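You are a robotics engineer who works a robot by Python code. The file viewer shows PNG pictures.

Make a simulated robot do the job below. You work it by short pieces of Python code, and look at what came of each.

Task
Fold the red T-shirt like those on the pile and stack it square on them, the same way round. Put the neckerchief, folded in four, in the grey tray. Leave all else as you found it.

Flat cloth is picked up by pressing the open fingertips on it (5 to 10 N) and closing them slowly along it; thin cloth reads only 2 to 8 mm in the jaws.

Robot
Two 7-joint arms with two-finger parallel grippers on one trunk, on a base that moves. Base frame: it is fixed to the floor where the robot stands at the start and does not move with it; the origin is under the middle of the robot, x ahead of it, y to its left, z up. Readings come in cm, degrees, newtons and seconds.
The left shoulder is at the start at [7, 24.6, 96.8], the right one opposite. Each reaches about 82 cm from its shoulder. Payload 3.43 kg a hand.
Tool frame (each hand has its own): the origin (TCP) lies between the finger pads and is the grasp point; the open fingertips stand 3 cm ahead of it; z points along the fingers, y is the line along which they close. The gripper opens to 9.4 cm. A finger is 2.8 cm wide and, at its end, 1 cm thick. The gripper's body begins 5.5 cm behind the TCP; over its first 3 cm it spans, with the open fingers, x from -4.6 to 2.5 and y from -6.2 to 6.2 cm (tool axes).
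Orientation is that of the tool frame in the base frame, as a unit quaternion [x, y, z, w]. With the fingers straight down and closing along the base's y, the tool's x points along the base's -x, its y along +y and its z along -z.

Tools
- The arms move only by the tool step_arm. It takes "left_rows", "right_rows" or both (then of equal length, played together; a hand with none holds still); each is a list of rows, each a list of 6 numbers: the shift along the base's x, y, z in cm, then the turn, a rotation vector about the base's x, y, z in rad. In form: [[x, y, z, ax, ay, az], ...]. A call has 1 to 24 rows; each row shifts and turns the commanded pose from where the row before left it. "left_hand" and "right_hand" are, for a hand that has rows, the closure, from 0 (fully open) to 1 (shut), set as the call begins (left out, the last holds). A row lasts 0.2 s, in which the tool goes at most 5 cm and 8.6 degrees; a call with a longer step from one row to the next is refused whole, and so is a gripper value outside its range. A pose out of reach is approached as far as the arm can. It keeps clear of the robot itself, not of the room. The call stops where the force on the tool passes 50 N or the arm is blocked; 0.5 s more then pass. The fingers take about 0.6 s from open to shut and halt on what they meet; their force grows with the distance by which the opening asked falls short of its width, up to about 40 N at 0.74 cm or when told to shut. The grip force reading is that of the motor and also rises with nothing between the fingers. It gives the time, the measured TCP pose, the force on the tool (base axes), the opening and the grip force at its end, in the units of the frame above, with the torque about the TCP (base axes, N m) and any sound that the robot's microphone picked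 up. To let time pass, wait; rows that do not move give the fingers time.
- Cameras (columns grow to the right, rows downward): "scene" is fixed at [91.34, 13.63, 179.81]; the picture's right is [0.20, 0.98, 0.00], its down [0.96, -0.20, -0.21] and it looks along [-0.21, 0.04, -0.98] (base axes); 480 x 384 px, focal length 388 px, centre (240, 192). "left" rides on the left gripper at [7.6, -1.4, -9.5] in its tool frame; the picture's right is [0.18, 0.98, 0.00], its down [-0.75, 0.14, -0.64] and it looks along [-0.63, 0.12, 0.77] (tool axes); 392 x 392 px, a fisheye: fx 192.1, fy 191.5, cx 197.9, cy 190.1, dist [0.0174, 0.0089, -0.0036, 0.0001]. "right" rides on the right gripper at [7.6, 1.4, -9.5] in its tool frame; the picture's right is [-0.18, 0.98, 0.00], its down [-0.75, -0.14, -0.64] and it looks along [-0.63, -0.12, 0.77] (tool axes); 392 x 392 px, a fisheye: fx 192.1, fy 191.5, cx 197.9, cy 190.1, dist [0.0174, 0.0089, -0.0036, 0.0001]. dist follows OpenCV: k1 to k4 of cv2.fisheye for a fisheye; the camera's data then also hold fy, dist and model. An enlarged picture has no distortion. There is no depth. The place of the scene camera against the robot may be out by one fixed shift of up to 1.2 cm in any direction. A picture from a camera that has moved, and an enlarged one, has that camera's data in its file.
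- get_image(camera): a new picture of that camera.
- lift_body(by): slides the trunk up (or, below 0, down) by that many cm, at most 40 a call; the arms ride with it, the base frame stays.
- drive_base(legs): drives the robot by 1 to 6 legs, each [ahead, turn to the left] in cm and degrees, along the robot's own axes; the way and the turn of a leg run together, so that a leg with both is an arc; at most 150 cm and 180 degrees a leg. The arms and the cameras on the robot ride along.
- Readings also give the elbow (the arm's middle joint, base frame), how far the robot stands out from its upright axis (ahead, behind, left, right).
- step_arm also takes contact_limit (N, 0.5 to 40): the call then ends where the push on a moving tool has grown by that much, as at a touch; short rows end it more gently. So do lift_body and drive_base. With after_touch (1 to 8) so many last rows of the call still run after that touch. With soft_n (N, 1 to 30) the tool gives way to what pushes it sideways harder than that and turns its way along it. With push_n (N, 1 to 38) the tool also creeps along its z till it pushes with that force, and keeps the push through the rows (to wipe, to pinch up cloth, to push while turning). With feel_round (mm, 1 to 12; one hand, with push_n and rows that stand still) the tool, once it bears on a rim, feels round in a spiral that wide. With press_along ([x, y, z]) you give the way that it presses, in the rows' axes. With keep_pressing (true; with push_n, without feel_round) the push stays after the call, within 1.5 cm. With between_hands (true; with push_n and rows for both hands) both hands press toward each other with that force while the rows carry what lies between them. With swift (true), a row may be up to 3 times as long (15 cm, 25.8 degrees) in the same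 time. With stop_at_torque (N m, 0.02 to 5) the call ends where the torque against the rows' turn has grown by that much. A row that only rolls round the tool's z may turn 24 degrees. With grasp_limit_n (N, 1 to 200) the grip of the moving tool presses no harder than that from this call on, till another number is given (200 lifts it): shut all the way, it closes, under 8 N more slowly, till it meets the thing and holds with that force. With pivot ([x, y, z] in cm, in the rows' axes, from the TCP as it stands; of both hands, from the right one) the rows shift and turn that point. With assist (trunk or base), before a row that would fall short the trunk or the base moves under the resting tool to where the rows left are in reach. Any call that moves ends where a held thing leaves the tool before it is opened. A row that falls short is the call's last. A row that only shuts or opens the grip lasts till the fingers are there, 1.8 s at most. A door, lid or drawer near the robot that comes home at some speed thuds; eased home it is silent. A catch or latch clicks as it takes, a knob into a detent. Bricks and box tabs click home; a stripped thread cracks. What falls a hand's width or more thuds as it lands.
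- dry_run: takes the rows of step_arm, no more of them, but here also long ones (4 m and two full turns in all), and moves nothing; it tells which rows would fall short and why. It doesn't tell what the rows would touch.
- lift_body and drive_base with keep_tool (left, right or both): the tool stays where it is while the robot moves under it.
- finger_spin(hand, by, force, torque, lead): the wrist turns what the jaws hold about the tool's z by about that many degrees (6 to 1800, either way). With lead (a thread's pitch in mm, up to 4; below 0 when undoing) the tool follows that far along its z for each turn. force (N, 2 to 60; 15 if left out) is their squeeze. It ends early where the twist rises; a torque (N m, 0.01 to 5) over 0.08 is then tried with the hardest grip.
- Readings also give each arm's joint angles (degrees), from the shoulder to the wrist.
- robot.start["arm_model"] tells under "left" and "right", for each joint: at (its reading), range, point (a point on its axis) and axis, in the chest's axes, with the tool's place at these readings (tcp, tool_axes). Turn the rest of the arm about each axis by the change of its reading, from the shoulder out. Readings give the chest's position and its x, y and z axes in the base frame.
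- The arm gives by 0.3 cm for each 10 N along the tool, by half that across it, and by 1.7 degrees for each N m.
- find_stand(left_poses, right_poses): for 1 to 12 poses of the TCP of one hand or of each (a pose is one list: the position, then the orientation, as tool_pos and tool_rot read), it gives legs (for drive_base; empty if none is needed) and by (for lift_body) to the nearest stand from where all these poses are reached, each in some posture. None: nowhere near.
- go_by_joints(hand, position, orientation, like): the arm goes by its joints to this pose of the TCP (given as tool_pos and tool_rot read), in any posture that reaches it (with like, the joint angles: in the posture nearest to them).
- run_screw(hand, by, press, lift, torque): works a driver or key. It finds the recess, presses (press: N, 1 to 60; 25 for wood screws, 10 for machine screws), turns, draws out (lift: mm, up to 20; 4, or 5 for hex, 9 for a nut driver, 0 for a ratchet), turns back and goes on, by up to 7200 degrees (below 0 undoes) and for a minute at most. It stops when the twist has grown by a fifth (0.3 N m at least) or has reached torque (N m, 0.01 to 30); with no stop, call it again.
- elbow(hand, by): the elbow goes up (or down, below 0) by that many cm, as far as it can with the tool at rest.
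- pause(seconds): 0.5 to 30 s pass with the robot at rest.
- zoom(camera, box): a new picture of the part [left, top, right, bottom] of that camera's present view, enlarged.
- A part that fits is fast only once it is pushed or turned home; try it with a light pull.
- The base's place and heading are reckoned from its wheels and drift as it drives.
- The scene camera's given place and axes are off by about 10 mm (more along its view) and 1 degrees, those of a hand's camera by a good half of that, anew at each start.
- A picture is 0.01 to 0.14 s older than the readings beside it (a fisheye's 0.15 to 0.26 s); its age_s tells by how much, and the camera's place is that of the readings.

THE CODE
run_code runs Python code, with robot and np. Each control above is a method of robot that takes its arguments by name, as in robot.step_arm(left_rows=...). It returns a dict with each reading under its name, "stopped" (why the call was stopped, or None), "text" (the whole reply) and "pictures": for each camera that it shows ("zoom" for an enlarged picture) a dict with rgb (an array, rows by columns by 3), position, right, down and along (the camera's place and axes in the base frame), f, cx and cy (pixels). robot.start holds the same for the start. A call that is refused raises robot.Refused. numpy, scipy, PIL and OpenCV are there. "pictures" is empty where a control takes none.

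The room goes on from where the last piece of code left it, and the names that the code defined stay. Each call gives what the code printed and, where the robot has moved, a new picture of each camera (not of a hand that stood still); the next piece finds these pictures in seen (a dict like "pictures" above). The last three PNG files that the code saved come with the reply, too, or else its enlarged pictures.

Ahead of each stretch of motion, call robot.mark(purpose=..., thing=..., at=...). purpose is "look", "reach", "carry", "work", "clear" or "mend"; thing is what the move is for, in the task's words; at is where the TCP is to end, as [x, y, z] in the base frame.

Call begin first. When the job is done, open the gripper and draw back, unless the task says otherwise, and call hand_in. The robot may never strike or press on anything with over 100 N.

Request:
begin()

```text
The code runs in /workdir/runs/start0.
time_s: 0.0
left_tool_pos: [48.97, 32.31, 100.24]
left_tool_rot: [0.0, 1.0, 0.001, -0.001]
left_contact_force: [0.0, 0.0, 0.0]
left_ft_torque: [0.0, 0.0, 0.0]
left_grip_width: 9.4
left_finger_force: 0.0
left_joint angles: [152.1, 49.3, 43.2, 90.6, -14.2, -118.9, 67.5]
left_elbow: [18.5, 45.3, 113.8]
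right_tool_pos: [41.11, -10.4, 110.2]
right_tool_rot: [0.004, 1.0, 0.002, -0.003]
right_contact_force: [0.0, 0.0, 0.0]
right_ft_torque: [0.0, 0.0, 0.0]
right_grip_width: 9.4
right_finger_force: 0.1
right_joint angles: [150.4, 27.8, 67.8, 87.7, 95.4, 128.8, -170.8]
right_elbow: [21.3, -35.7, 119.6]
trunk travel left (down, up): [-54.8, 29.2]
robot x, y, heading: [0.25, -0.06, 0.1]
stands out: [55.0, 27.0, 53.0, 43.0]
chest position: [0.01, 0.01, 96.79]
chest axes: [[1.0, 0.0, -0.0001], [0.0, 1.0, -0.0001], [0.0001, 0.0001, 1.0]]
at 0 s; pictures: scene, right, left
```

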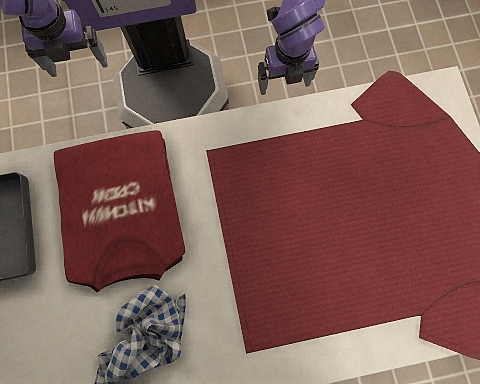

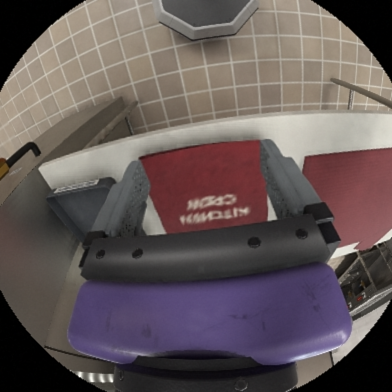

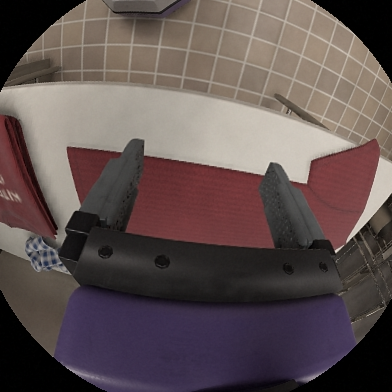

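```python
import pprint
from PIL import Image
s=robot.start
print({k:v for k,v in s.items() if k not in('pictures','text')})
for k,p in s['pictures'].items():
    print(k,{a:b for a,b in p.items() if a!='rgb'},p['rgb'].shape)
Image.fromarray(s['pictures']['scene']['rgb']).resize((1440,1152),Image.LANCZOS).save('scene0.png')
z=robot.zoom(camera='scene',box=[30,115,230,305])
print(z['pictures']['zoom']['rgb'].shape)
Image.fromarray(z['pictures']['zoom']['rgb']).save('z1.png')
z=robot.zoom(camera='scene',box=[80,270,210,384])
Image.fromarray(z['pictures']['zoom']['rgb']).save('z2.png')
```

```text
{'stopped': None, 'time_s': 0.0, 'left_tool_pos': [48.97, 32.31, 100.24], 'left_tool_rot': [0.0, 1.0, 0.001, -0.001], 'left_contact_force': [0.0, 0.0, 0.0], 'left_ft_torque': [0.0, 0.0, 0.0], 'left_grip_width': 9.4, 'left_finger_force': 0.0, 'left_joint angles': [152.1, 49.3, 43.2, 90.6, -14.2, -118.9, 67.5], 'left_elbow': [18.5, 45.3, 113.8], 'right_tool_pos': [41.11, -10.4, 110.2], 'right_tool_rot': [0.004, 1.0, 0.002, -0.003], 'right_contact_force': [0.0, 0.0, 0.0], 'right_ft_torque': [0.0, 0.0, 0.0], 'right_grip_width': 9.4, 'right_finger_force': 0.1, 'right_joint angles': [150.4, 27.8, 67.8, 87.7, 95.4, 128.8, -170.8], 'right_elbow': [21.3, -35.7, 119.6], 'trunk travel left (down, up)': [-54.8, 29.2], 'robot x, y, heading': [0.25, -0.06, 0.1], 'stands out': [55.0, 27.0, 53.0, 43.0], 'chest position': [0.01, 0.01, 96.79], 'chest axes': [[1.0, 0.0, -0.0001], [0.0, 1.0, -0.0001], [0.0001, 0.0001, 1.0]], 'arm_model': {'left': {'at': [152.08, 49.29, 43.2, 90.62, -14.23, -118.9, 67.47], 'range': [[-66.0, 170.0], [-23.0, 147.0], [-147.0, 147.0], [2.0, 144.0], [-164.0, 164.0], [-164.0, 164.0], [-172.0, 172.0]], 'point': [[6.99, 17.7, 0.01], [6.99, 24.62, 0.01], [9.64, 31.2, 5.02], [18.46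, 45.24, 17.05], [28.85, 42.61, 19.95], [48.95, 32.27, 22.47], [48.95, 32.28, 16.97]], 'axis': [[0.0, -1.0, -0.0001], [-0.8837, 0.0, 0.4681], [-0.3052, -0.758, -0.5764], [0.3462, 0.4755, -0.8087], [-0.8837, 0.4546, -0.111], [-0.7996, -0.332, 0.5004], [0.0007, -0.0012, 1.0]], 'slides': [False, False, False, False, False, False, False], 'tcp': [48.94, 32.29, 3.47], 'tool_axes': [[-1.0, 0.0004, 0.0007], [0.0004, 1.0, 0.0012], [-0.0007, 0.0012, -1.0]]}, 'right': {'at': [150.38, 27.85, 67.77, 87.71, 95.36, 128.83, -170.77], 'range': [[-66.0, 170.0], [-23.0, 147.0], [-147.0, 147.0], [2.0, 144.0], [-164.0, 164.0], [-164.0, 164.0], [-172.0, 172.0]], 'point': [[6.99, -17.72, 0.01], [6.99, -24.64, 0.01], [10.78, -28.7, 6.68], [21.25, -35.74, 22.82], [28.47, -28.67, 27.43], [41.19, -10.49, 32.42], [41.16, -10.47, 26.92]], 'axis': [[0.0, -1.0, -0.0001], [0.8694, 0.0001, -0.4941], [0.4369, -0.4672, 0.7687], [-0.7174, 0.3345, 0.6111], [0.5596, 0.7991, 0.2197], [-0.1358, 0.8575, -0.4963], [-0.0057, 0.0036, -1.0]], 'slides': [False, False, False, False, False, False, False], 'tcp': [41.09, -10.42, 13.43], 'tool_axes': [[-1.0, 0.0069, 0.0058], [0.0069, 1.0, 0.0036], [-0.0057, 0.0036, -1.0]]}}}
scene {'position': array([ 91.34,  13.63, 179.81]), 'right': array([0.2032, 0.9791, 0.    ]), 'down': array([ 0.9567, -0.1985, -0.213 ]), 'along': array([-0.2086,  0.0433, -0.977 ]), 'f': 388.1, 'cx': 240.0, 'cy': 192.0, 'age_s': 0.035} (384, 480, 3)
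right {'position': array([ 33.49,  -8.95, 119.71]), 'right': array([0.1913, 0.9815, 0.0018]), 'down': array([ 0.7565, -0.1487,  0.637 ]), 'along': array([ 0.6255, -0.1205, -0.7709]), 'f': 192.1, 'cx': 197.9, 'cy': 190.1, 'fy': 191.5, 'dist': array([ 0.0174,  0.0089, -0.0036,  0.0001]), 'model': 'fisheye', 'age_s': 0.209} (392, 392, 3)
left {'position': array([ 41.38,  30.84, 109.75]), 'right': array([-0.1833,  0.9831,  0.001 ]), 'down': array([0.7545, 0.1401, 0.6412]), 'along': array([ 0.6302,  0.1182, -0.7674]), 'f': 192.1, 'cx': 197.9, 'cy': 190.1, 'fy': 191.5, 'dist': array([ 0.0174,  0.0089, -0.0036,  0.0001]), 'model': 'fisheye', 'age_s': 0.215} (392, 392, 3)
(384, 480, 3)
at 0 s; pictures: scene0.png, z1.png, z2.png
```

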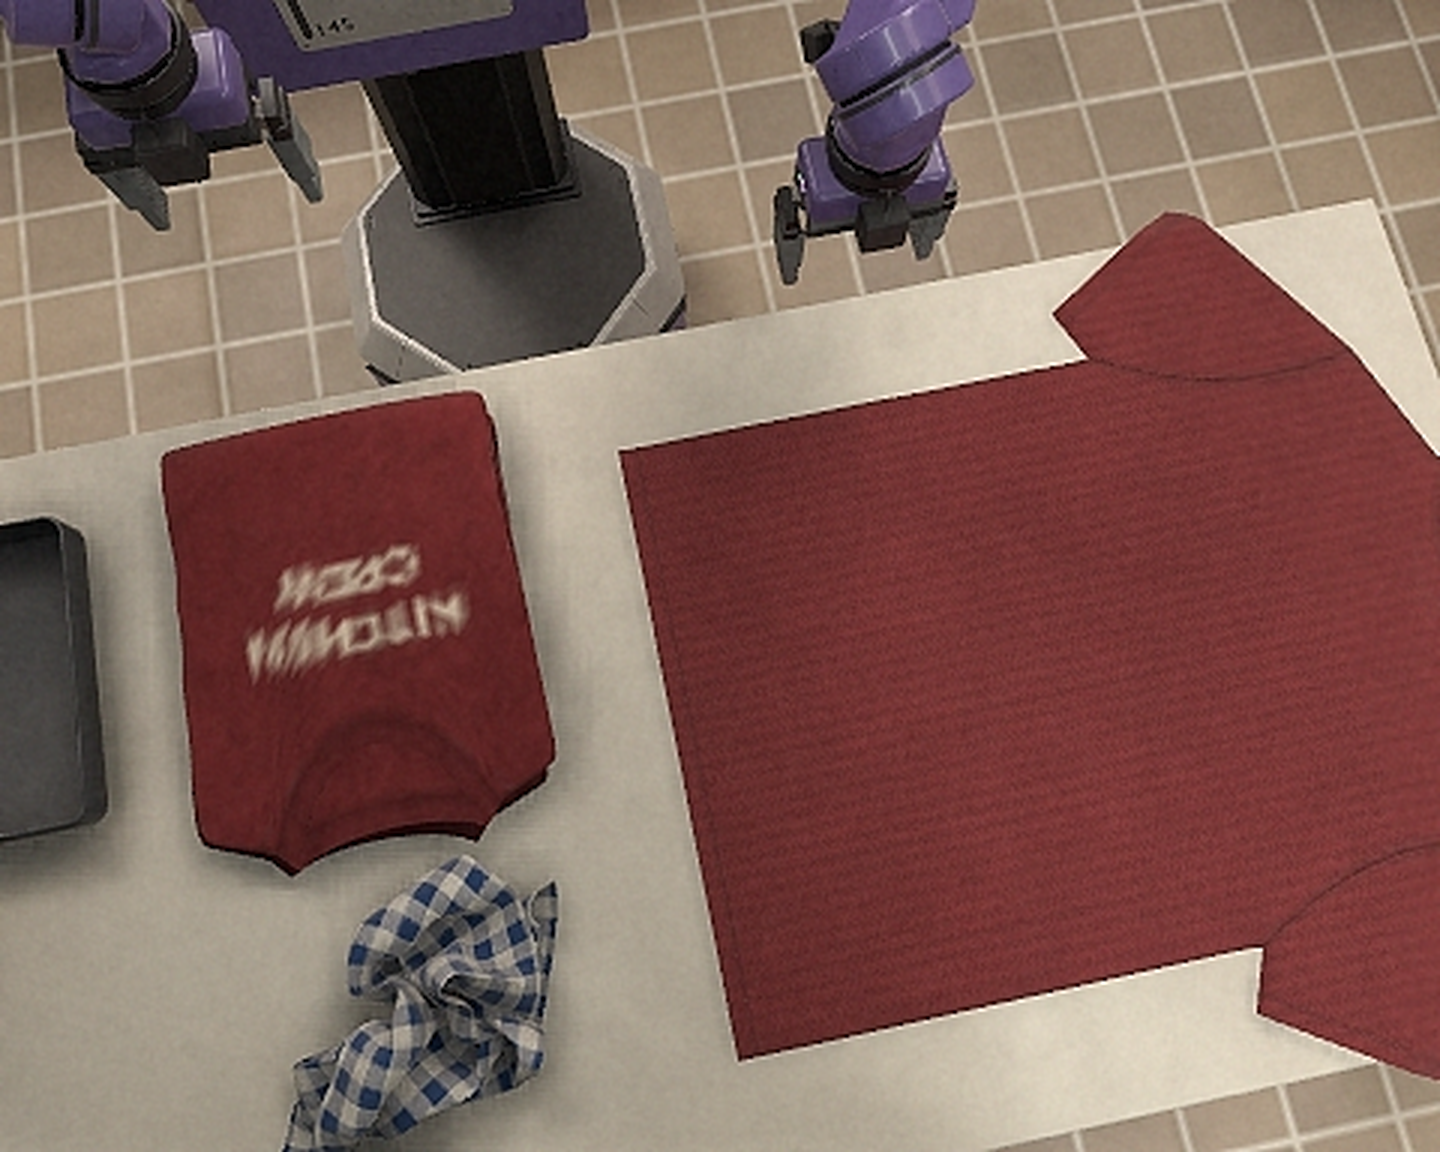

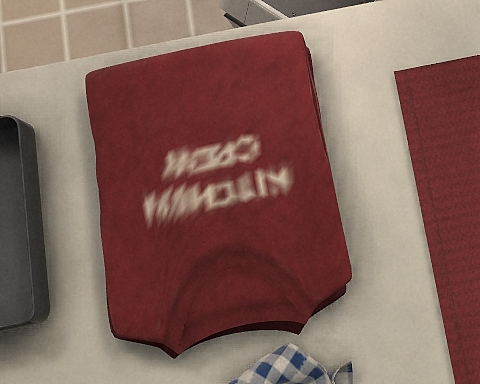

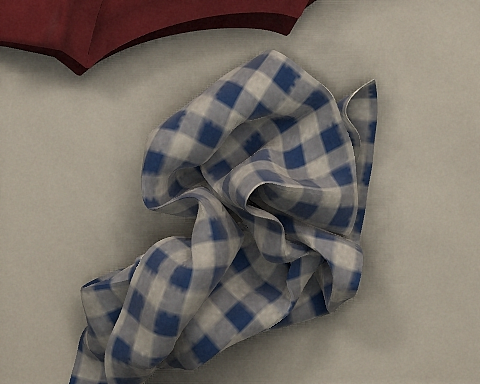

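```python
import cv2
def ray(p,u,v):
    if p.get('model')=='fisheye':
        K=np.array([[p['f'],0,p['cx']],[0,p['fy'],p['cy']],[0,0,1]])
        xd=(u-p['cx'])/p['f']; yd=(v-p['cy'])/p['fy']
        td=np.hypot(xd,yd); th=td; k=p['dist']
        for _ in range(20):
            f=th*(1+k[0]*th**2+k[1]*th**4+k[2]*th**6+k[3]*th**8)-td
            df=1+3*k[0]*th**2+5*k[1]*th**4+7*k[2]*th**6+9*k[3]*th**8
            th-=f/df
        sc=np.sin(th)/max(td,1e-9)
        d=xd*sc*np.array(p['right'])+yd*sc*np.array(p['down'])+np.cos(th)*np.array(p['along'])
    else:
        d=(u-p['cx'])/p['f']*np.array(p['right'])+(v-p['cy'])/p.get('fy',p['f'])*np.array(p['down'])+np.array(p['along'])
    return np.array(p['position'],float),d/np.linalg.norm(d)
def onz(p,u,v,z):
    o,d=ray(p,u,v); return o+d*(z-o[2])/d[2]
def proj(p,X):
    X=np.asarray(X,float); D=X-np.array(p['position'])
    x=D@np.array(p['right']); y=D@np.array(p['down']); z=D@np.array(p['along'])
    if p.get('model')=='fisheye':
        r=np.hypot(x,y); th=np.arctan2(r,z); k=p['dist']
        td=th*(1+k[0]*th**2+k[1]*th**4+k[2]*th**6+k[3]*th**8)
        r=np.maximum(r,1e-9)
        return np.stack([p['cx']+p['f']*td*x/r,p['cy']+p['fy']*td*y/r],-1)
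    return np.stack([p['cx']+p['f']*x/z,p['cy']+p.get('fy',p['f'])*y/z],-1)
def tri(*obs):
    A=np.zeros((3,3));b=np.zeros(3);R=[]
    for p,u,v in obs:
        o,d=ray(p,u,v);M=np.eye(3)-np.outer(d,d);A+=M;b+=M@o;R.append((o,M))
    X=np.linalg.solve(A,b)
    return X,[round(float(np.linalg.norm(M@(X-o))),2) for o,M in R]
P0=s['pictures']
for k in('left','right'):
    Image.fromarray(P0[k]['rgb']).resize((1176,1176),Image.LANCZOS).save(k+'0.png')
```

```text
at 0 s; pictures: left0.png, right0.png
```

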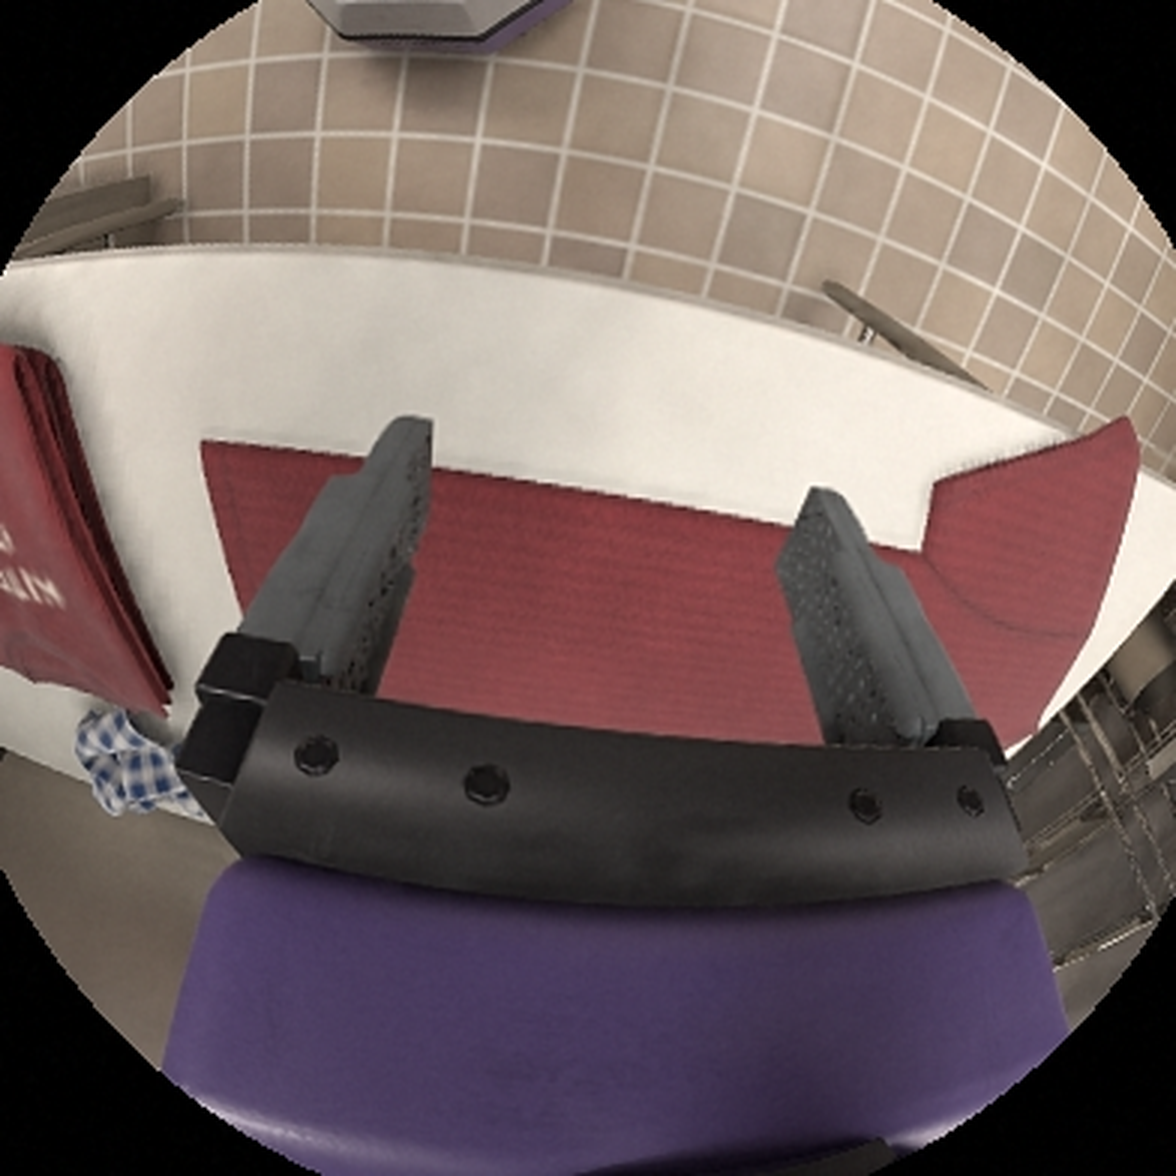

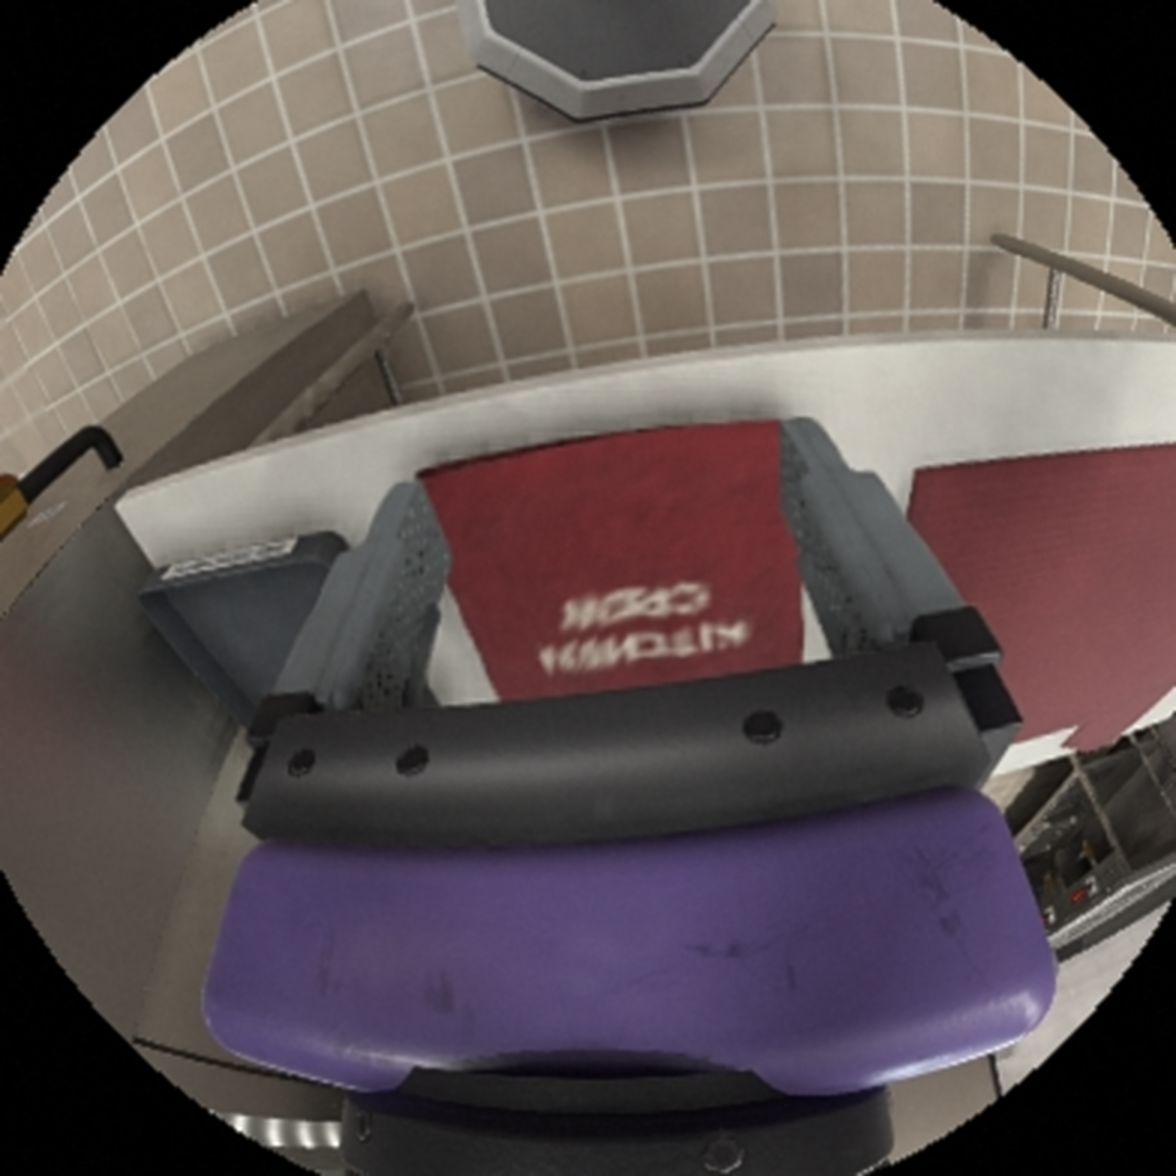

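```python
S,L,R=P0['scene'],P0['left'],P0['right']
def q(u,v,k=3): return ((u+.5)/k-.5,(v+.5)/k-.5)
print('hem near',tri((S,*q(620,452)),(L,*q(201,440)),(R,*q(915,468))))
print('hem near LR',tri((L,*q(201,440)),(R,*q(915,468))))
print('hem near SL',tri((S,*q(620,452)),(L,*q(201,440))))
print('armpit',tri((S,*q(1087,358)),(L,*q(922,552))))
print('sleeve',tri((S,*q(1053,314)),(L,*q(933,483))))
print('pile nl',tri((S,*q(483,393)),(L,*q(15,346)),(R,*q(785,422))))
print('pile nr',tri((S,*q(163,457)),(R,*q(417,473))))
for z in (74,76,78):
  print(z)
  for n,uv in dict(hemN=(620,452),hemF=(739,1060),pitN=(1087,358),pitF=(1262,948),slN=(1053,314),slNtip=(1180,212),shN=(1350,349),slF=(1258,1011),edge=(1440,455),tabNL=(1372,199),tabN=(0,462),tabF1=(1000,1148),tabF2=(1375,1063)).items():
    print(' ',n,onz(S,*q(*uv),z).round(1))
```

```text
hem near (array([57.46460581, 11.48323229, 83.72350113]), [0.71, 0.67, 0.52])
hem near LR (array([56.67561935, 11.46736863, 84.55515516]), [0.01, 0.01])
hem near SL (array([57.68560331, 11.11396288, 83.37033653]), [0.6, 0.6])
armpit (array([57.55535944, 54.25896185, 83.58351718]), [0.76, 0.76])
sleeve (array([52.84020166, 52.43314478, 83.40618776]), [0.71, 0.71])
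pile nl (array([50.72836276,  0.51714198, 86.29955318]), [0.99, 0.89, 0.17])
pile nr (array([ 50.91622646, -26.24536291,  84.02880534]), [0.73, 0.73])
74
  hemN [54.9 11.4 74. ]
  hemF [110.4  11.3  74. ]
  pitN [54.7 57.5 74. ]
  pitF [110.6  57.7  74. ]
  slN [49.6 55.5 74. ]
  slNtip [41.5 70.8 74. ]
  shN [59.  82.8 74. ]
  slF [115.6  55.8  74. ]
  edge [71.  87.7 74. ]
  tabNL [44.1 90.  74. ]
  tabN [ 43.9 -46.5  74. ]
  tabF1 [121.6  31.3  74. ]
  tabF2 [121.6  64.3  74. ]
76
  hemN [55.6 11.4 76. ]
  hemF [110.   11.3  76. ]
  pitN [55.4 56.7 76. ]
  pitF [110.3  56.8  76. ]
  slN [50.4 54.7 76. ]
  slNtip [42.5 69.7 76. ]
  shN [59.6 81.5 76. ]
  slF [115.1  55.   76. ]
  edge [71.4 86.3 76. ]
  tabNL [45.  88.5 76. ]
  tabN [ 44.8 -45.4  76. ]
  tabF1 [121.  31.  76.]
  tabF2 [121.   63.3  76. ]
78
  hemN [56.2 11.5 78. ]
  hemF [109.6  11.3  78. ]
  pitN [56.1 55.8 78. ]
  pitF [109.9  56.   78. ]
  slN [51.1 53.9 78. ]
  slNtip [43.4 68.6 78. ]
  shN [60.2 80.2 78. ]
  slF [114.6  54.2  78. ]
  edge [71.8 84.9 78. ]
  tabNL [45.9 87.1 78. ]
  tabN [ 45.7 -44.2  78. ]
  tabF1 [120.5  30.6  78. ]
  tabF2 [120.5  62.4  78. ]
at 0 s; pictures: none, as the robot has not moved
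```

```python
from PIL import ImageDraw
def ortho(p,z,x0,x1,y0,y1,ppc=8,grid=10,name=None,marks=()):
    # view as robot sees it: up=+x, left=+y
    xs=np.arange(x1,x0,-1/ppc); ys=np.arange(y1,y0,-1/ppc)
    X,Y=np.meshgrid(xs,ys,indexing='ij')
    uv=proj(p,np.stack([X,Y,np.full_like(X,z)],-1)).astype(np.float32)
    im=cv2.remap(p['rgb'],uv[...,0],uv[...,1],cv2.INTER_CUBIC)
    im=Image.fromarray(im);d=ImageDraw.Draw(im,'RGBA')
    if grid:
        for x in np.arange(np.ceil(x0/grid)*grid,x1,grid):
            r=(x1-x)*ppc; d.line([(0,r),(im.width,r)],fill=(0,255,255,70)); d.text((2,r),f'{x:g}',fill=(255,255,0,255))
        for y in np.arange(np.ceil(y0/grid)*grid,y1,grid):
            c=(y1-y)*ppc; d.line([(c,0),(c,im.height)],fill=(0,255,255,70)); d.text((c+2,2),f'{y:g}',fill=(255,255,0,255))
    for m in marks:
        r=(x1-m[0])*ppc;c=(y1-m[1])*ppc; d.ellipse([c-3,r-3,c+3,r+3],outline=(0,255,0,255))
    if name: im.save(name)
    return im
ortho(S,84,35,125,-70,100,name='o1.png')
ortho(L,84,35,125,-70,100,name='o2.png')
ortho(R,84,35,125,-90,80,name='o3.png')
z=84
for n,uv in dict(hemN=(620,452),hemF=(739,1060),pitN=(1087,358),pitF=(1262,948),slN=(1053,314),slNtip=(1180,212),shN=(1350,349),slF=(1258,1011),edge=(1440,455),tabNL=(1372,199),tabN=(0,462),tabF1=(1000,1148),tabF2=(1375,1063)).items():
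    print(' ',n,onz(S,*q(*uv),z).round(1))
```

```text
hemN [58.3 11.6 84. ]
  hemF [108.6  11.5  84. ]
  pitN [58.1 53.3 84. ]
  pitF [108.8  53.5  84. ]
  slN [53.5 51.5 84. ]
  slNtip [46.2 65.4 84. ]
  shN [62.  76.2 84. ]
  slF [113.3  51.8  84. ]
  edge [72.9 80.7 84. ]
  tabNL [48.5 82.8 84. ]
  tabN [ 48.4 -40.8  84. ]
  tabF1 [118.7  29.6  84. ]
  tabF2 [118.7  59.5  84. ]
at 0 s; pictures: o1.png, o2.png, o3.png
```

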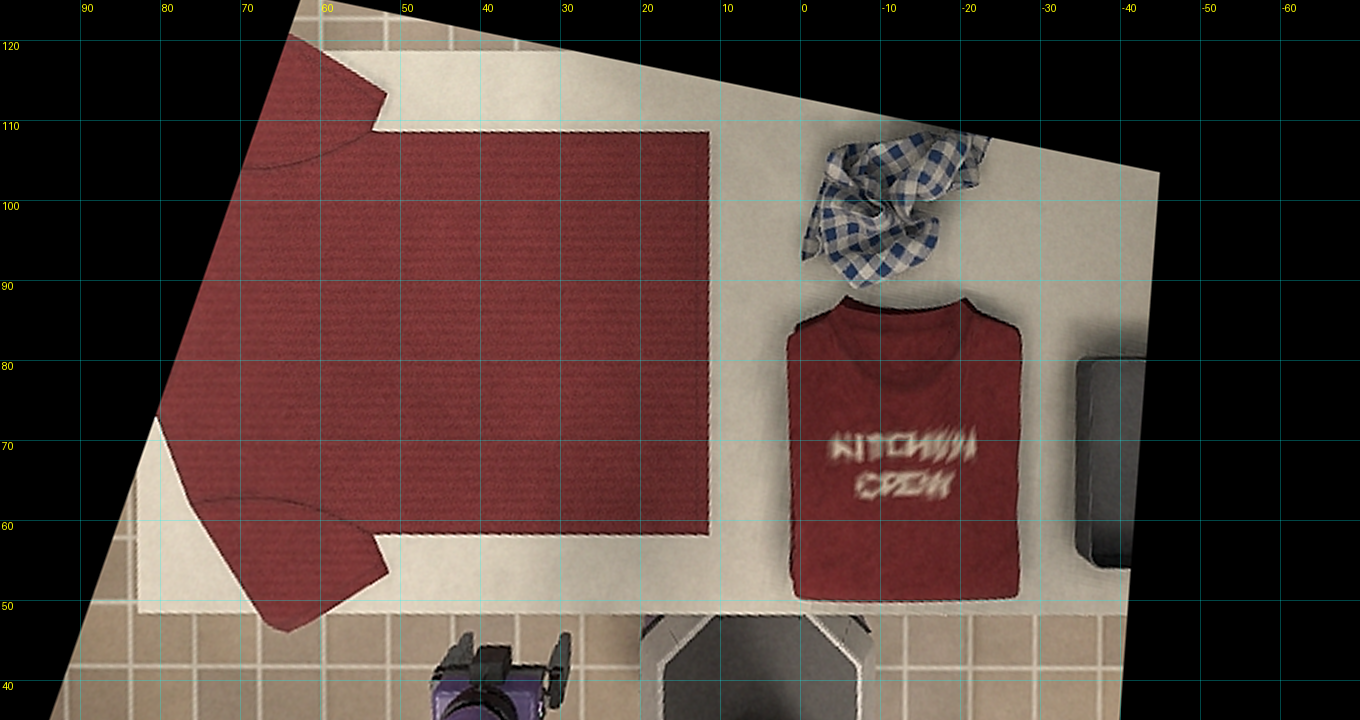

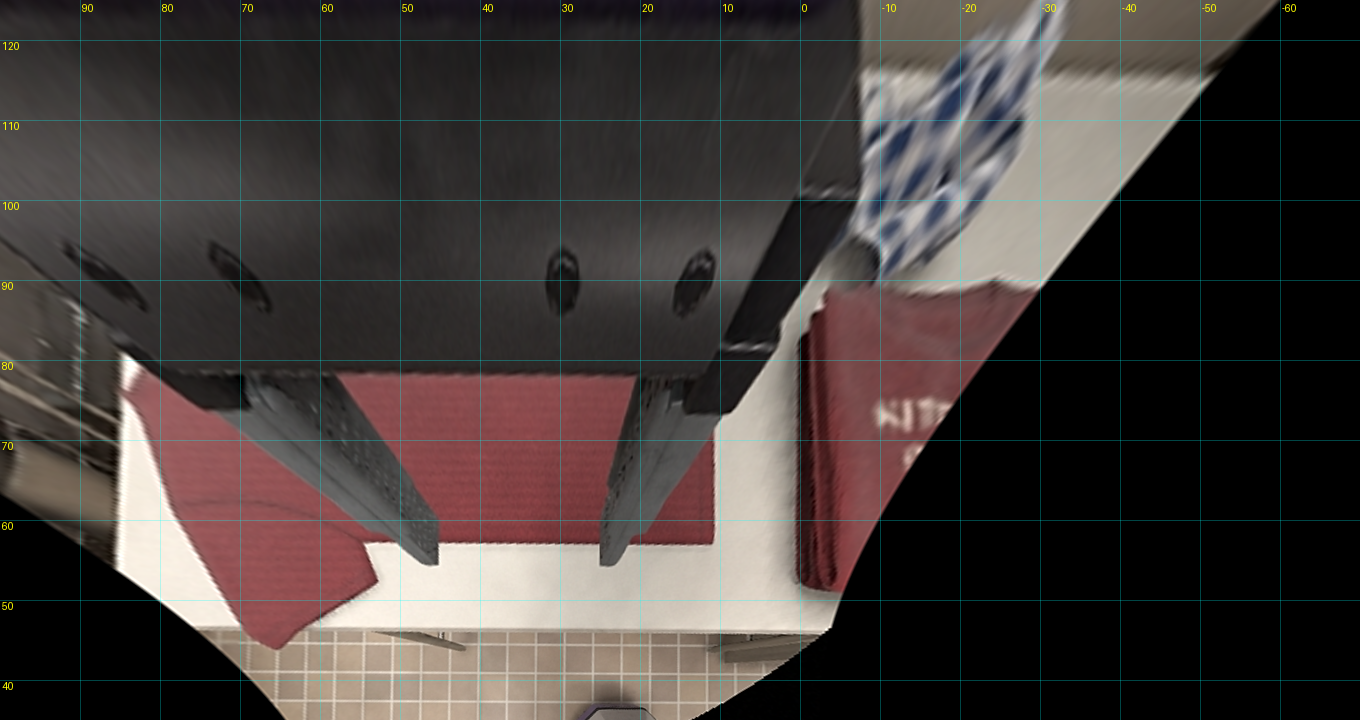

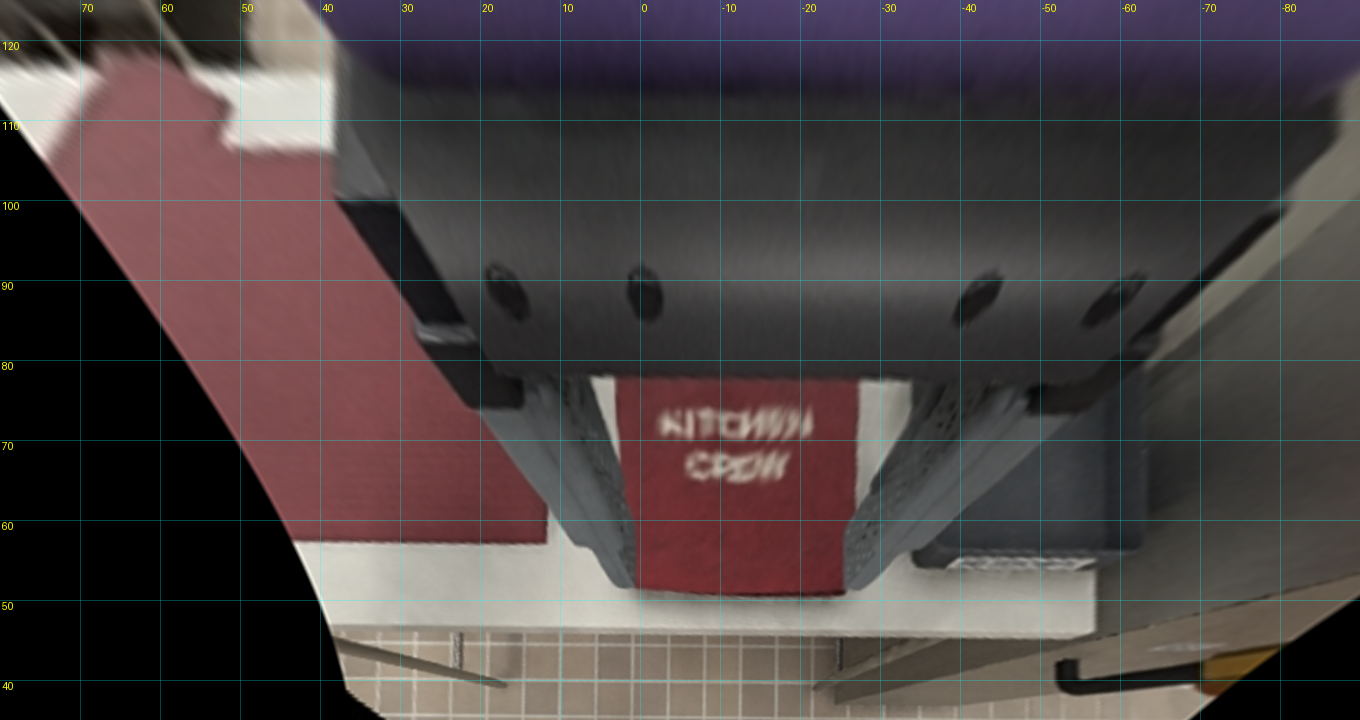

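```python
def zoom(cam,box,name=None,k=2):
    z=robot.zoom(camera=cam,box=box)['pictures']['zoom']
    if name:
        im=Image.fromarray(z['rgb']); im.resize((im.width*k,im.height*k),Image.LANCZOS).save(name)
    return z
Z1=zoom('scene',[70,0,240,136],'a.png')
Z2=zoom('left',[0,100,130,250],'b.png')
Z3=zoom('right',[0,80,160,260],'c.png')
for z in (30,35,40,45):
    print(z,onz(S,*q(415,222),z).round(1),onz(S,*q(580,195),z).round(1))
for z in (70,75,80,85,90,95,100):
    print(z,onz(S,*q(305,50),z).round(1),onz(S,*q(515,8),z).round(1),onz(S,*q(590,38),z).round(1), 'col',onz(S,*q(365,82),z).round(1),onz(S,*q(540,52),z).round(1))
print('leg feet',tri((L,*q(826,287)),(R,*q(995,238))),tri((L,*q(182,205)),(R,*q(412,307))), tri((L,*q(149,178)),(R,*q(363,291))))
print(onz(L,*q(826,287),0),onz(R,*q(995,238),0),onz(L,*q(182,205),0),onz(R,*q(412,307),0),onz(L,*q(149,178),0),onz(R,*q(363,291),0))
```

```text
30 [  0.4 -11.6  30. ] [ 1. 12. 30.]
35 [  3.4 -10.7  35. ] [ 4. 12. 35.]
40 [ 6.5 -9.9 40. ] [ 7.  12.1 40. ]
45 [ 9.5 -9.1 45. ] [10.  12.1 45. ]
70 [  2.3 -13.4  70. ] [ 1.8  9.5 70. ] [ 7.  16.8 70. ] col [ 7.4 -7.6 70. ] [ 7.6 11.2 70. ]
75 [  6.3 -12.2  75. ] [ 5.8  9.7 75. ] [10.9 16.6 75. ] col [11.2 -6.7 75. ] [11.4 11.3 75. ]
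80 [ 10.4 -10.9  80. ] [ 9.9  9.9 80. ] [14.7 16.5 80. ] col [15.1 -5.7 80. ] [15.3 11.4 80. ]
85 [14.4 -9.7 85. ] [14.  10.1 85. ] [18.6 16.3 85. ] col [18.9 -4.7 85. ] [19.1 11.5 85. ]
90 [18.5 -8.5 90. ] [18.1 10.2 90. ] [22.4 16.2 90. ] col [22.7 -3.8 90. ] [22.9 11.7 90. ]
95 [22.6 -7.2 95. ] [22.2 10.4 95. ] [26.2 16.  95. ] col [26.5 -2.8 95. ] [26.7 11.8 95. ]
100 [ 26.6  -6.  100. ] [ 26.2  10.6 100. ] [ 30.1  15.9 100. ] col [ 30.3  -1.8 100. ] [ 30.5  11.9 100. ]
leg feet (array([53.04343015, 78.97730577, -1.08713154]), [0.25, 0.25]) (array([ 52.07449166, -51.42428988,   0.18865016]), [0.12, 0.12]) (array([ 45.6059227 , -61.45714739,  -1.3042264 ]), [0.13, 0.13])
[52.68755377 78.55396882  0.        ] [53.10931631 78.13803316  0.        ] [ 51.9745156  -51.52999245   0.        ] [ 52.22366279 -51.51762715   0.        ] [ 4.54287535e+01 -6.03345889e+01 -1.42108547e-14] [ 4.56044082e+01 -6.09212740e+01  1.42108547e-14]
at 0 s; pictures: a.png, b.png, c.png
```

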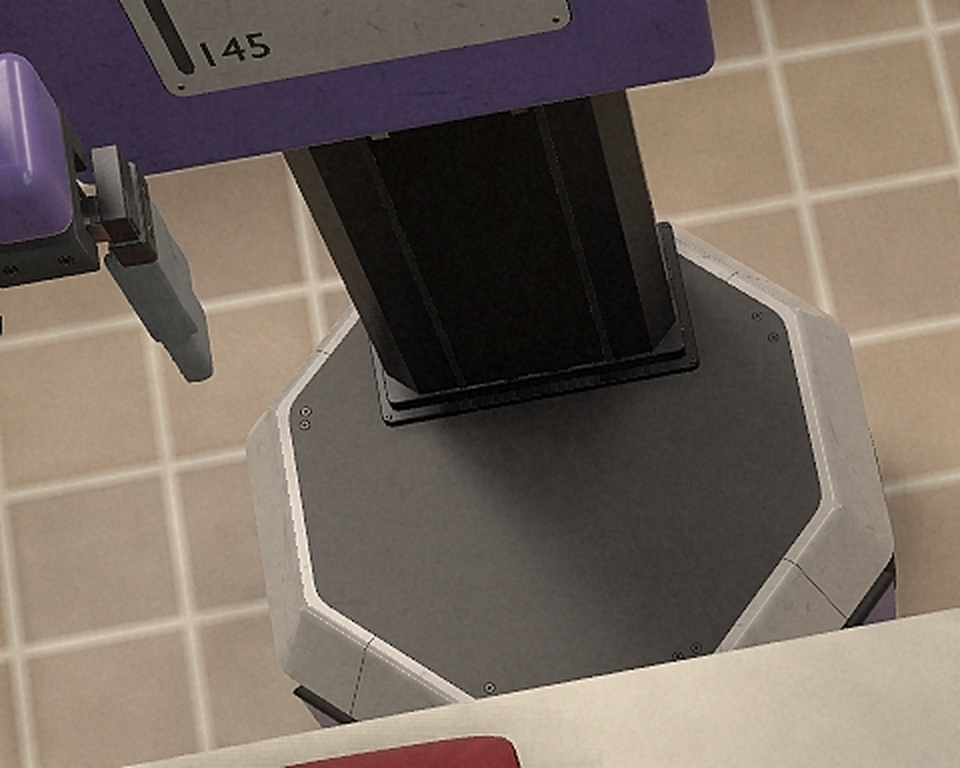

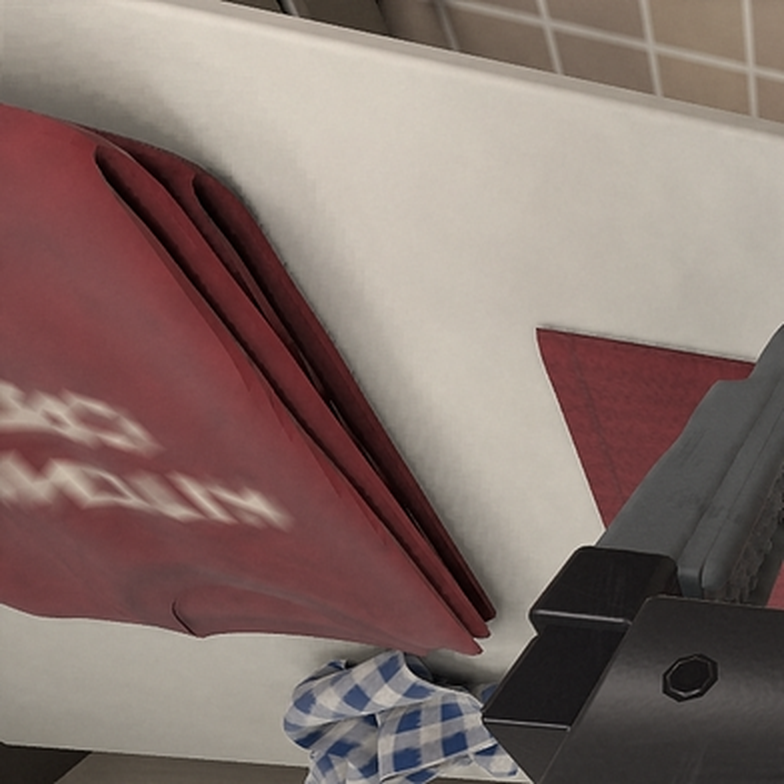

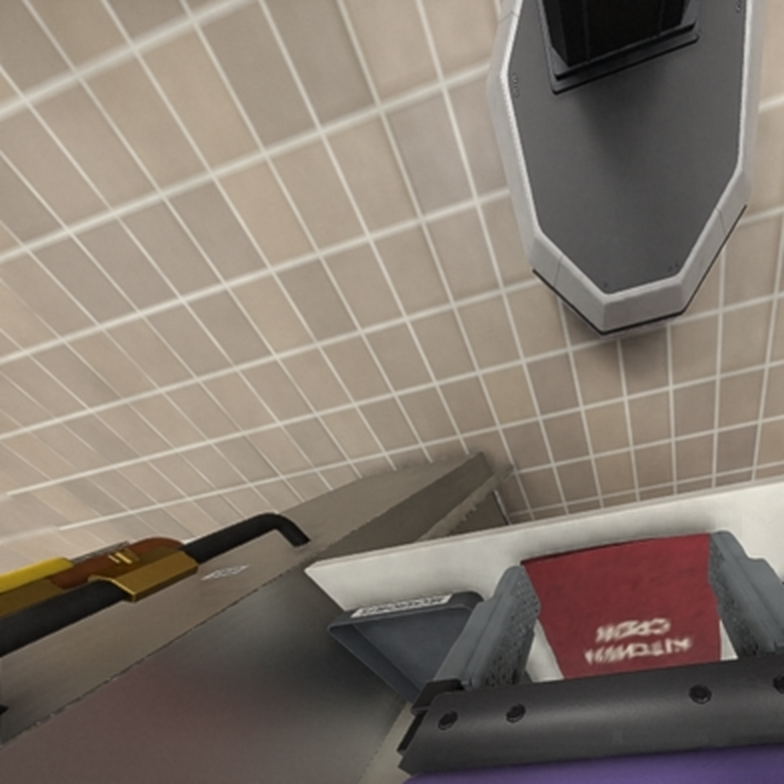

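```python
from scipy.spatial.transform import Rotation as Rot, Slerp
def tips(r,h):
    p=np.array(r[h+'_tool_pos']);M=Rot.from_quat(r[h+'_tool_rot']).as_matrix();w=r[h+'_grip_width']/2
    return [p+M@np.array([0,sg*(w+.5),3]) for sg in(-1,1)]
def overlay(p,pts,name,k=2,col=(0,255,0)):
    im=Image.fromarray(p['rgb']);im=im.resize((im.width*k,im.height*k),Image.LANCZOS);d=ImageDraw.Draw(im)
    for X in pts:
        u,v=(proj(p,X)+.5)*k-.5
        d.line([u-5,v,u+5,v],fill=col);d.line([u,v-5,u,v+5],fill=col)
    im.save(name);return im
Za=zoom('scene',[240,30,340,110]);Zb=zoom('scene',[20,15,120,95])
print({a:b for a,b in Za.items() if a!='rgb'})
a=overlay(Za,tips(s,'left'),'a.png');b=overlay(Zb,tips(s,'right'),'b.png')
im=Image.new('RGB',(1920,768));im.paste(b,(0,0));im.paste(a,(960,0));im.save('a.png')
ortho(L,0,-60,200,-80,260,ppc=3,grid=20,name='b.png')
Zt=zoom('right',[40,165,125,205],'c.png')
```

```text
{'position': array([ 91.34,  13.63, 179.81]), 'right': array([0.2032, 0.9791, 0.    ]), 'down': array([ 0.9567, -0.1985, -0.213 ]), 'along': array([-0.2086,  0.0433, -0.977 ]), 'f': 1862.9, 'cx': 0.0, 'cy': 777.6, 'age_s': 0.035}
at 0 s; pictures: a.png, b.png, c.png
```

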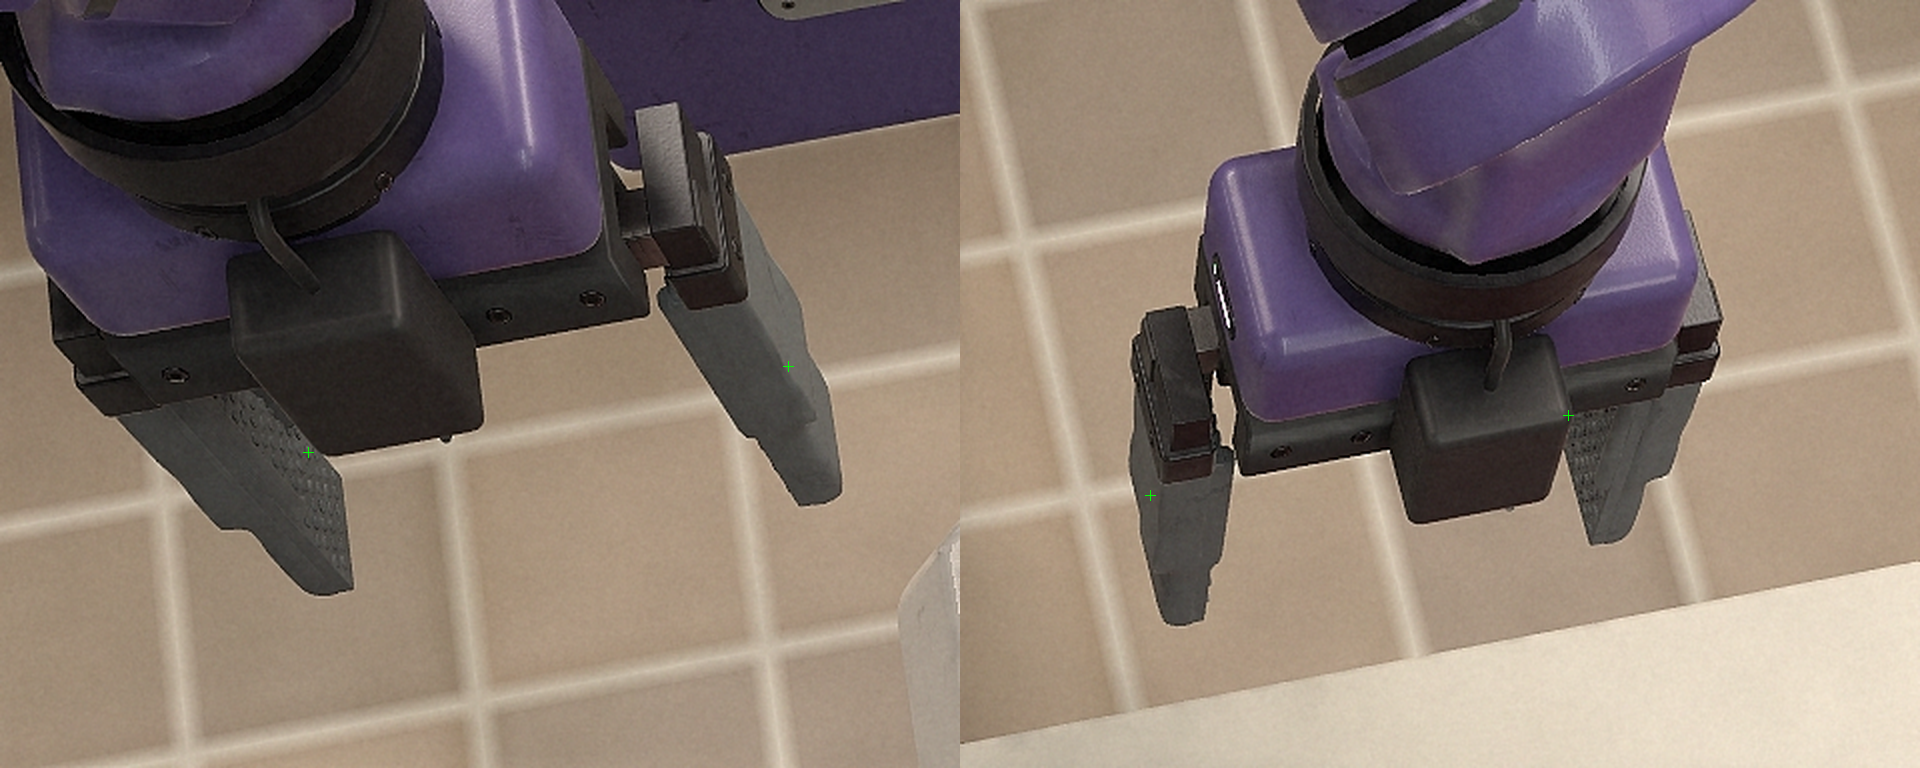

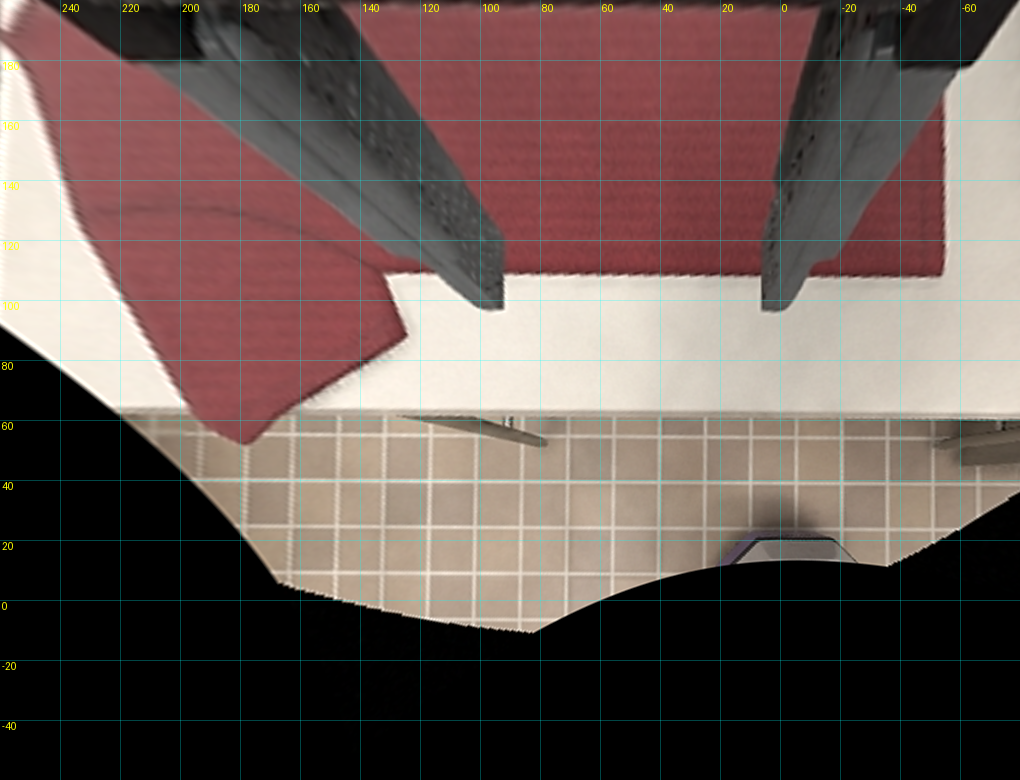

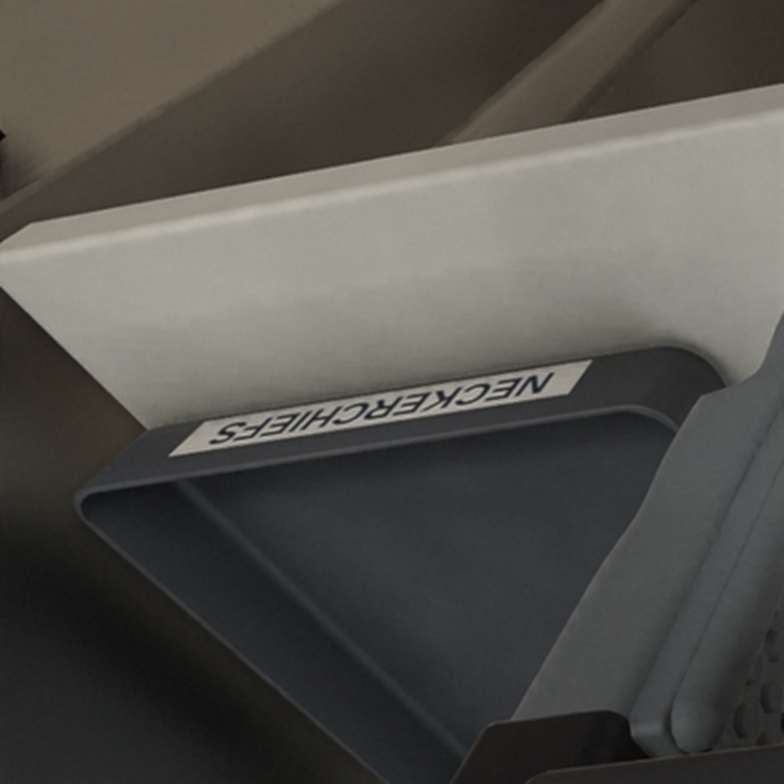

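```python
from scipy.optimize import least_squares
AM=s['arm_model']
def fk(h,qd,full=False):
    m=AM[h];Rm=np.eye(3);t=np.zeros(3);pts=[]
    for i in range(7):
        p=np.array(m['point'][i]);a=np.array(m['axis'][i]);a=a/np.linalg.norm(a)
        pts.append(Rm@p+t)
        Ri=Rot.from_rotvec(a*np.radians(qd[i]-m['at'][i])).as_matrix()
        t=t+Rm@(p-Ri@p);Rm=Rm@Ri
    tcp=Rm@np.array(m['tcp'])+t;A=Rm@np.array(m['tool_axes']).T
    return (tcp,A,pts) if full else (tcp,A)
for h in AM:
    P=np.array(AM[h]['point']);print(h,np.linalg.norm(P[3]-P[1]),np.linalg.norm(P[5]-P[3]))
    for j4 in (2,10,20,30,45,90,144):
        qd=list(AM[h]['at']);qd[3]=j4;pts=fk(h,qd,True)[2];print(j4,round(np.linalg.norm(pts[5]-pts[1]),1),end='; ')
    print()
R0=Rot.from_quat([0,1,0,0])
def ori(yaw=0,tx=0,ty=0):
    # yaw about z (deg) of the standard down pose, then lean: tx = fingers lean toward +x, ty = toward +y
    return Rot.from_rotvec(np.radians([ty,-tx,0]))*Rot.from_euler('z',yaw,degrees=True)*R0
print(ori(0,20,0).as_matrix()[:,2],ori(0,0,20).as_matrix()[:,2])
def pose(p,o): return [*map(float,p),*map(float,o.as_quat())]
r=robot.find_stand(left_poses=[pose((97,64,87),ori(-90))],right_poses=[pose((89,13,87),ori(90))]);print(r['text'])
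r=robot.find_stand(left_poses=[pose((111,64,87),ori(-90))],right_poses=[pose((104,13,87),ori(90))]);print(r['text'])
r=robot.find_stand(left_poses=[pose((52,64,87),ori(-90)),pose((37,64,89),ori(-90)),pose((72,64,88),ori(-90))],right_poses=[pose((60,13,87),ori(90)),pose((45,13,89),ori(90)),pose((64,13,88),ori(90))]);print(r['text'])
```

```text
left 29.105100927500665 33.57435628571306
2 62.5; 10 62.7; 20 62.5; 30 61.8; 45 59.9; 90 48.4; 144 25.3; 
right 29.100750849419676 33.57567720836022
2 62.5; 10 62.7; 20 62.5; 30 61.8; 45 59.9; 90 48.4; 144 25.3; 
[ 0.34202014  0.         -0.93969262] [ 0.          0.34202014 -0.93969262]
legs: [[0.0, 26.6], [50.31, 0.0], [0.0, -26.6]]
by: 10.0
legs: [[0.0, 39.8], [58.58, 0.0], [0.0, -39.8]]
by: 10.0
legs: [[0.0, 33.7], [27.04, 0.0], [0.0, -33.7]]
by: 0.0
at 0 s; pictures: scene
```

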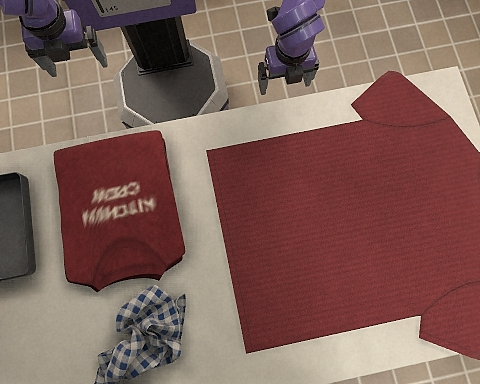

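```python
def sheet(zs,name,w=480,cols=3):
    rows=(len(zs)+cols-1)//cols
    im=Image.new('RGB',(w*cols,400*rows));d=ImageDraw.Draw(im)
    for i,z in enumerate(zs):
        im.paste(Image.fromarray(z['rgb']),((i%cols)*w,(i//cols)*400))
    im.save(name)
ZS=[zoom('scene',b) for b in ([170,120,250,184],[330,60,410,124],[400,50,480,114],[210,320,290,384],[390,290,470,354])]
ZL=[zoom('left',b) for b in ([40,115,105,180],[275,135,340,200],[105,120,170,185],[240,140,305,205])]
ZR=[zoom('right',b) for b in ([240,120,320,200],[105,135,170,200])]
sheet(ZS,'a.png');sheet(ZL+ZR,'b.png')
```

```text
at 0 s; pictures: a.png, b.png
```

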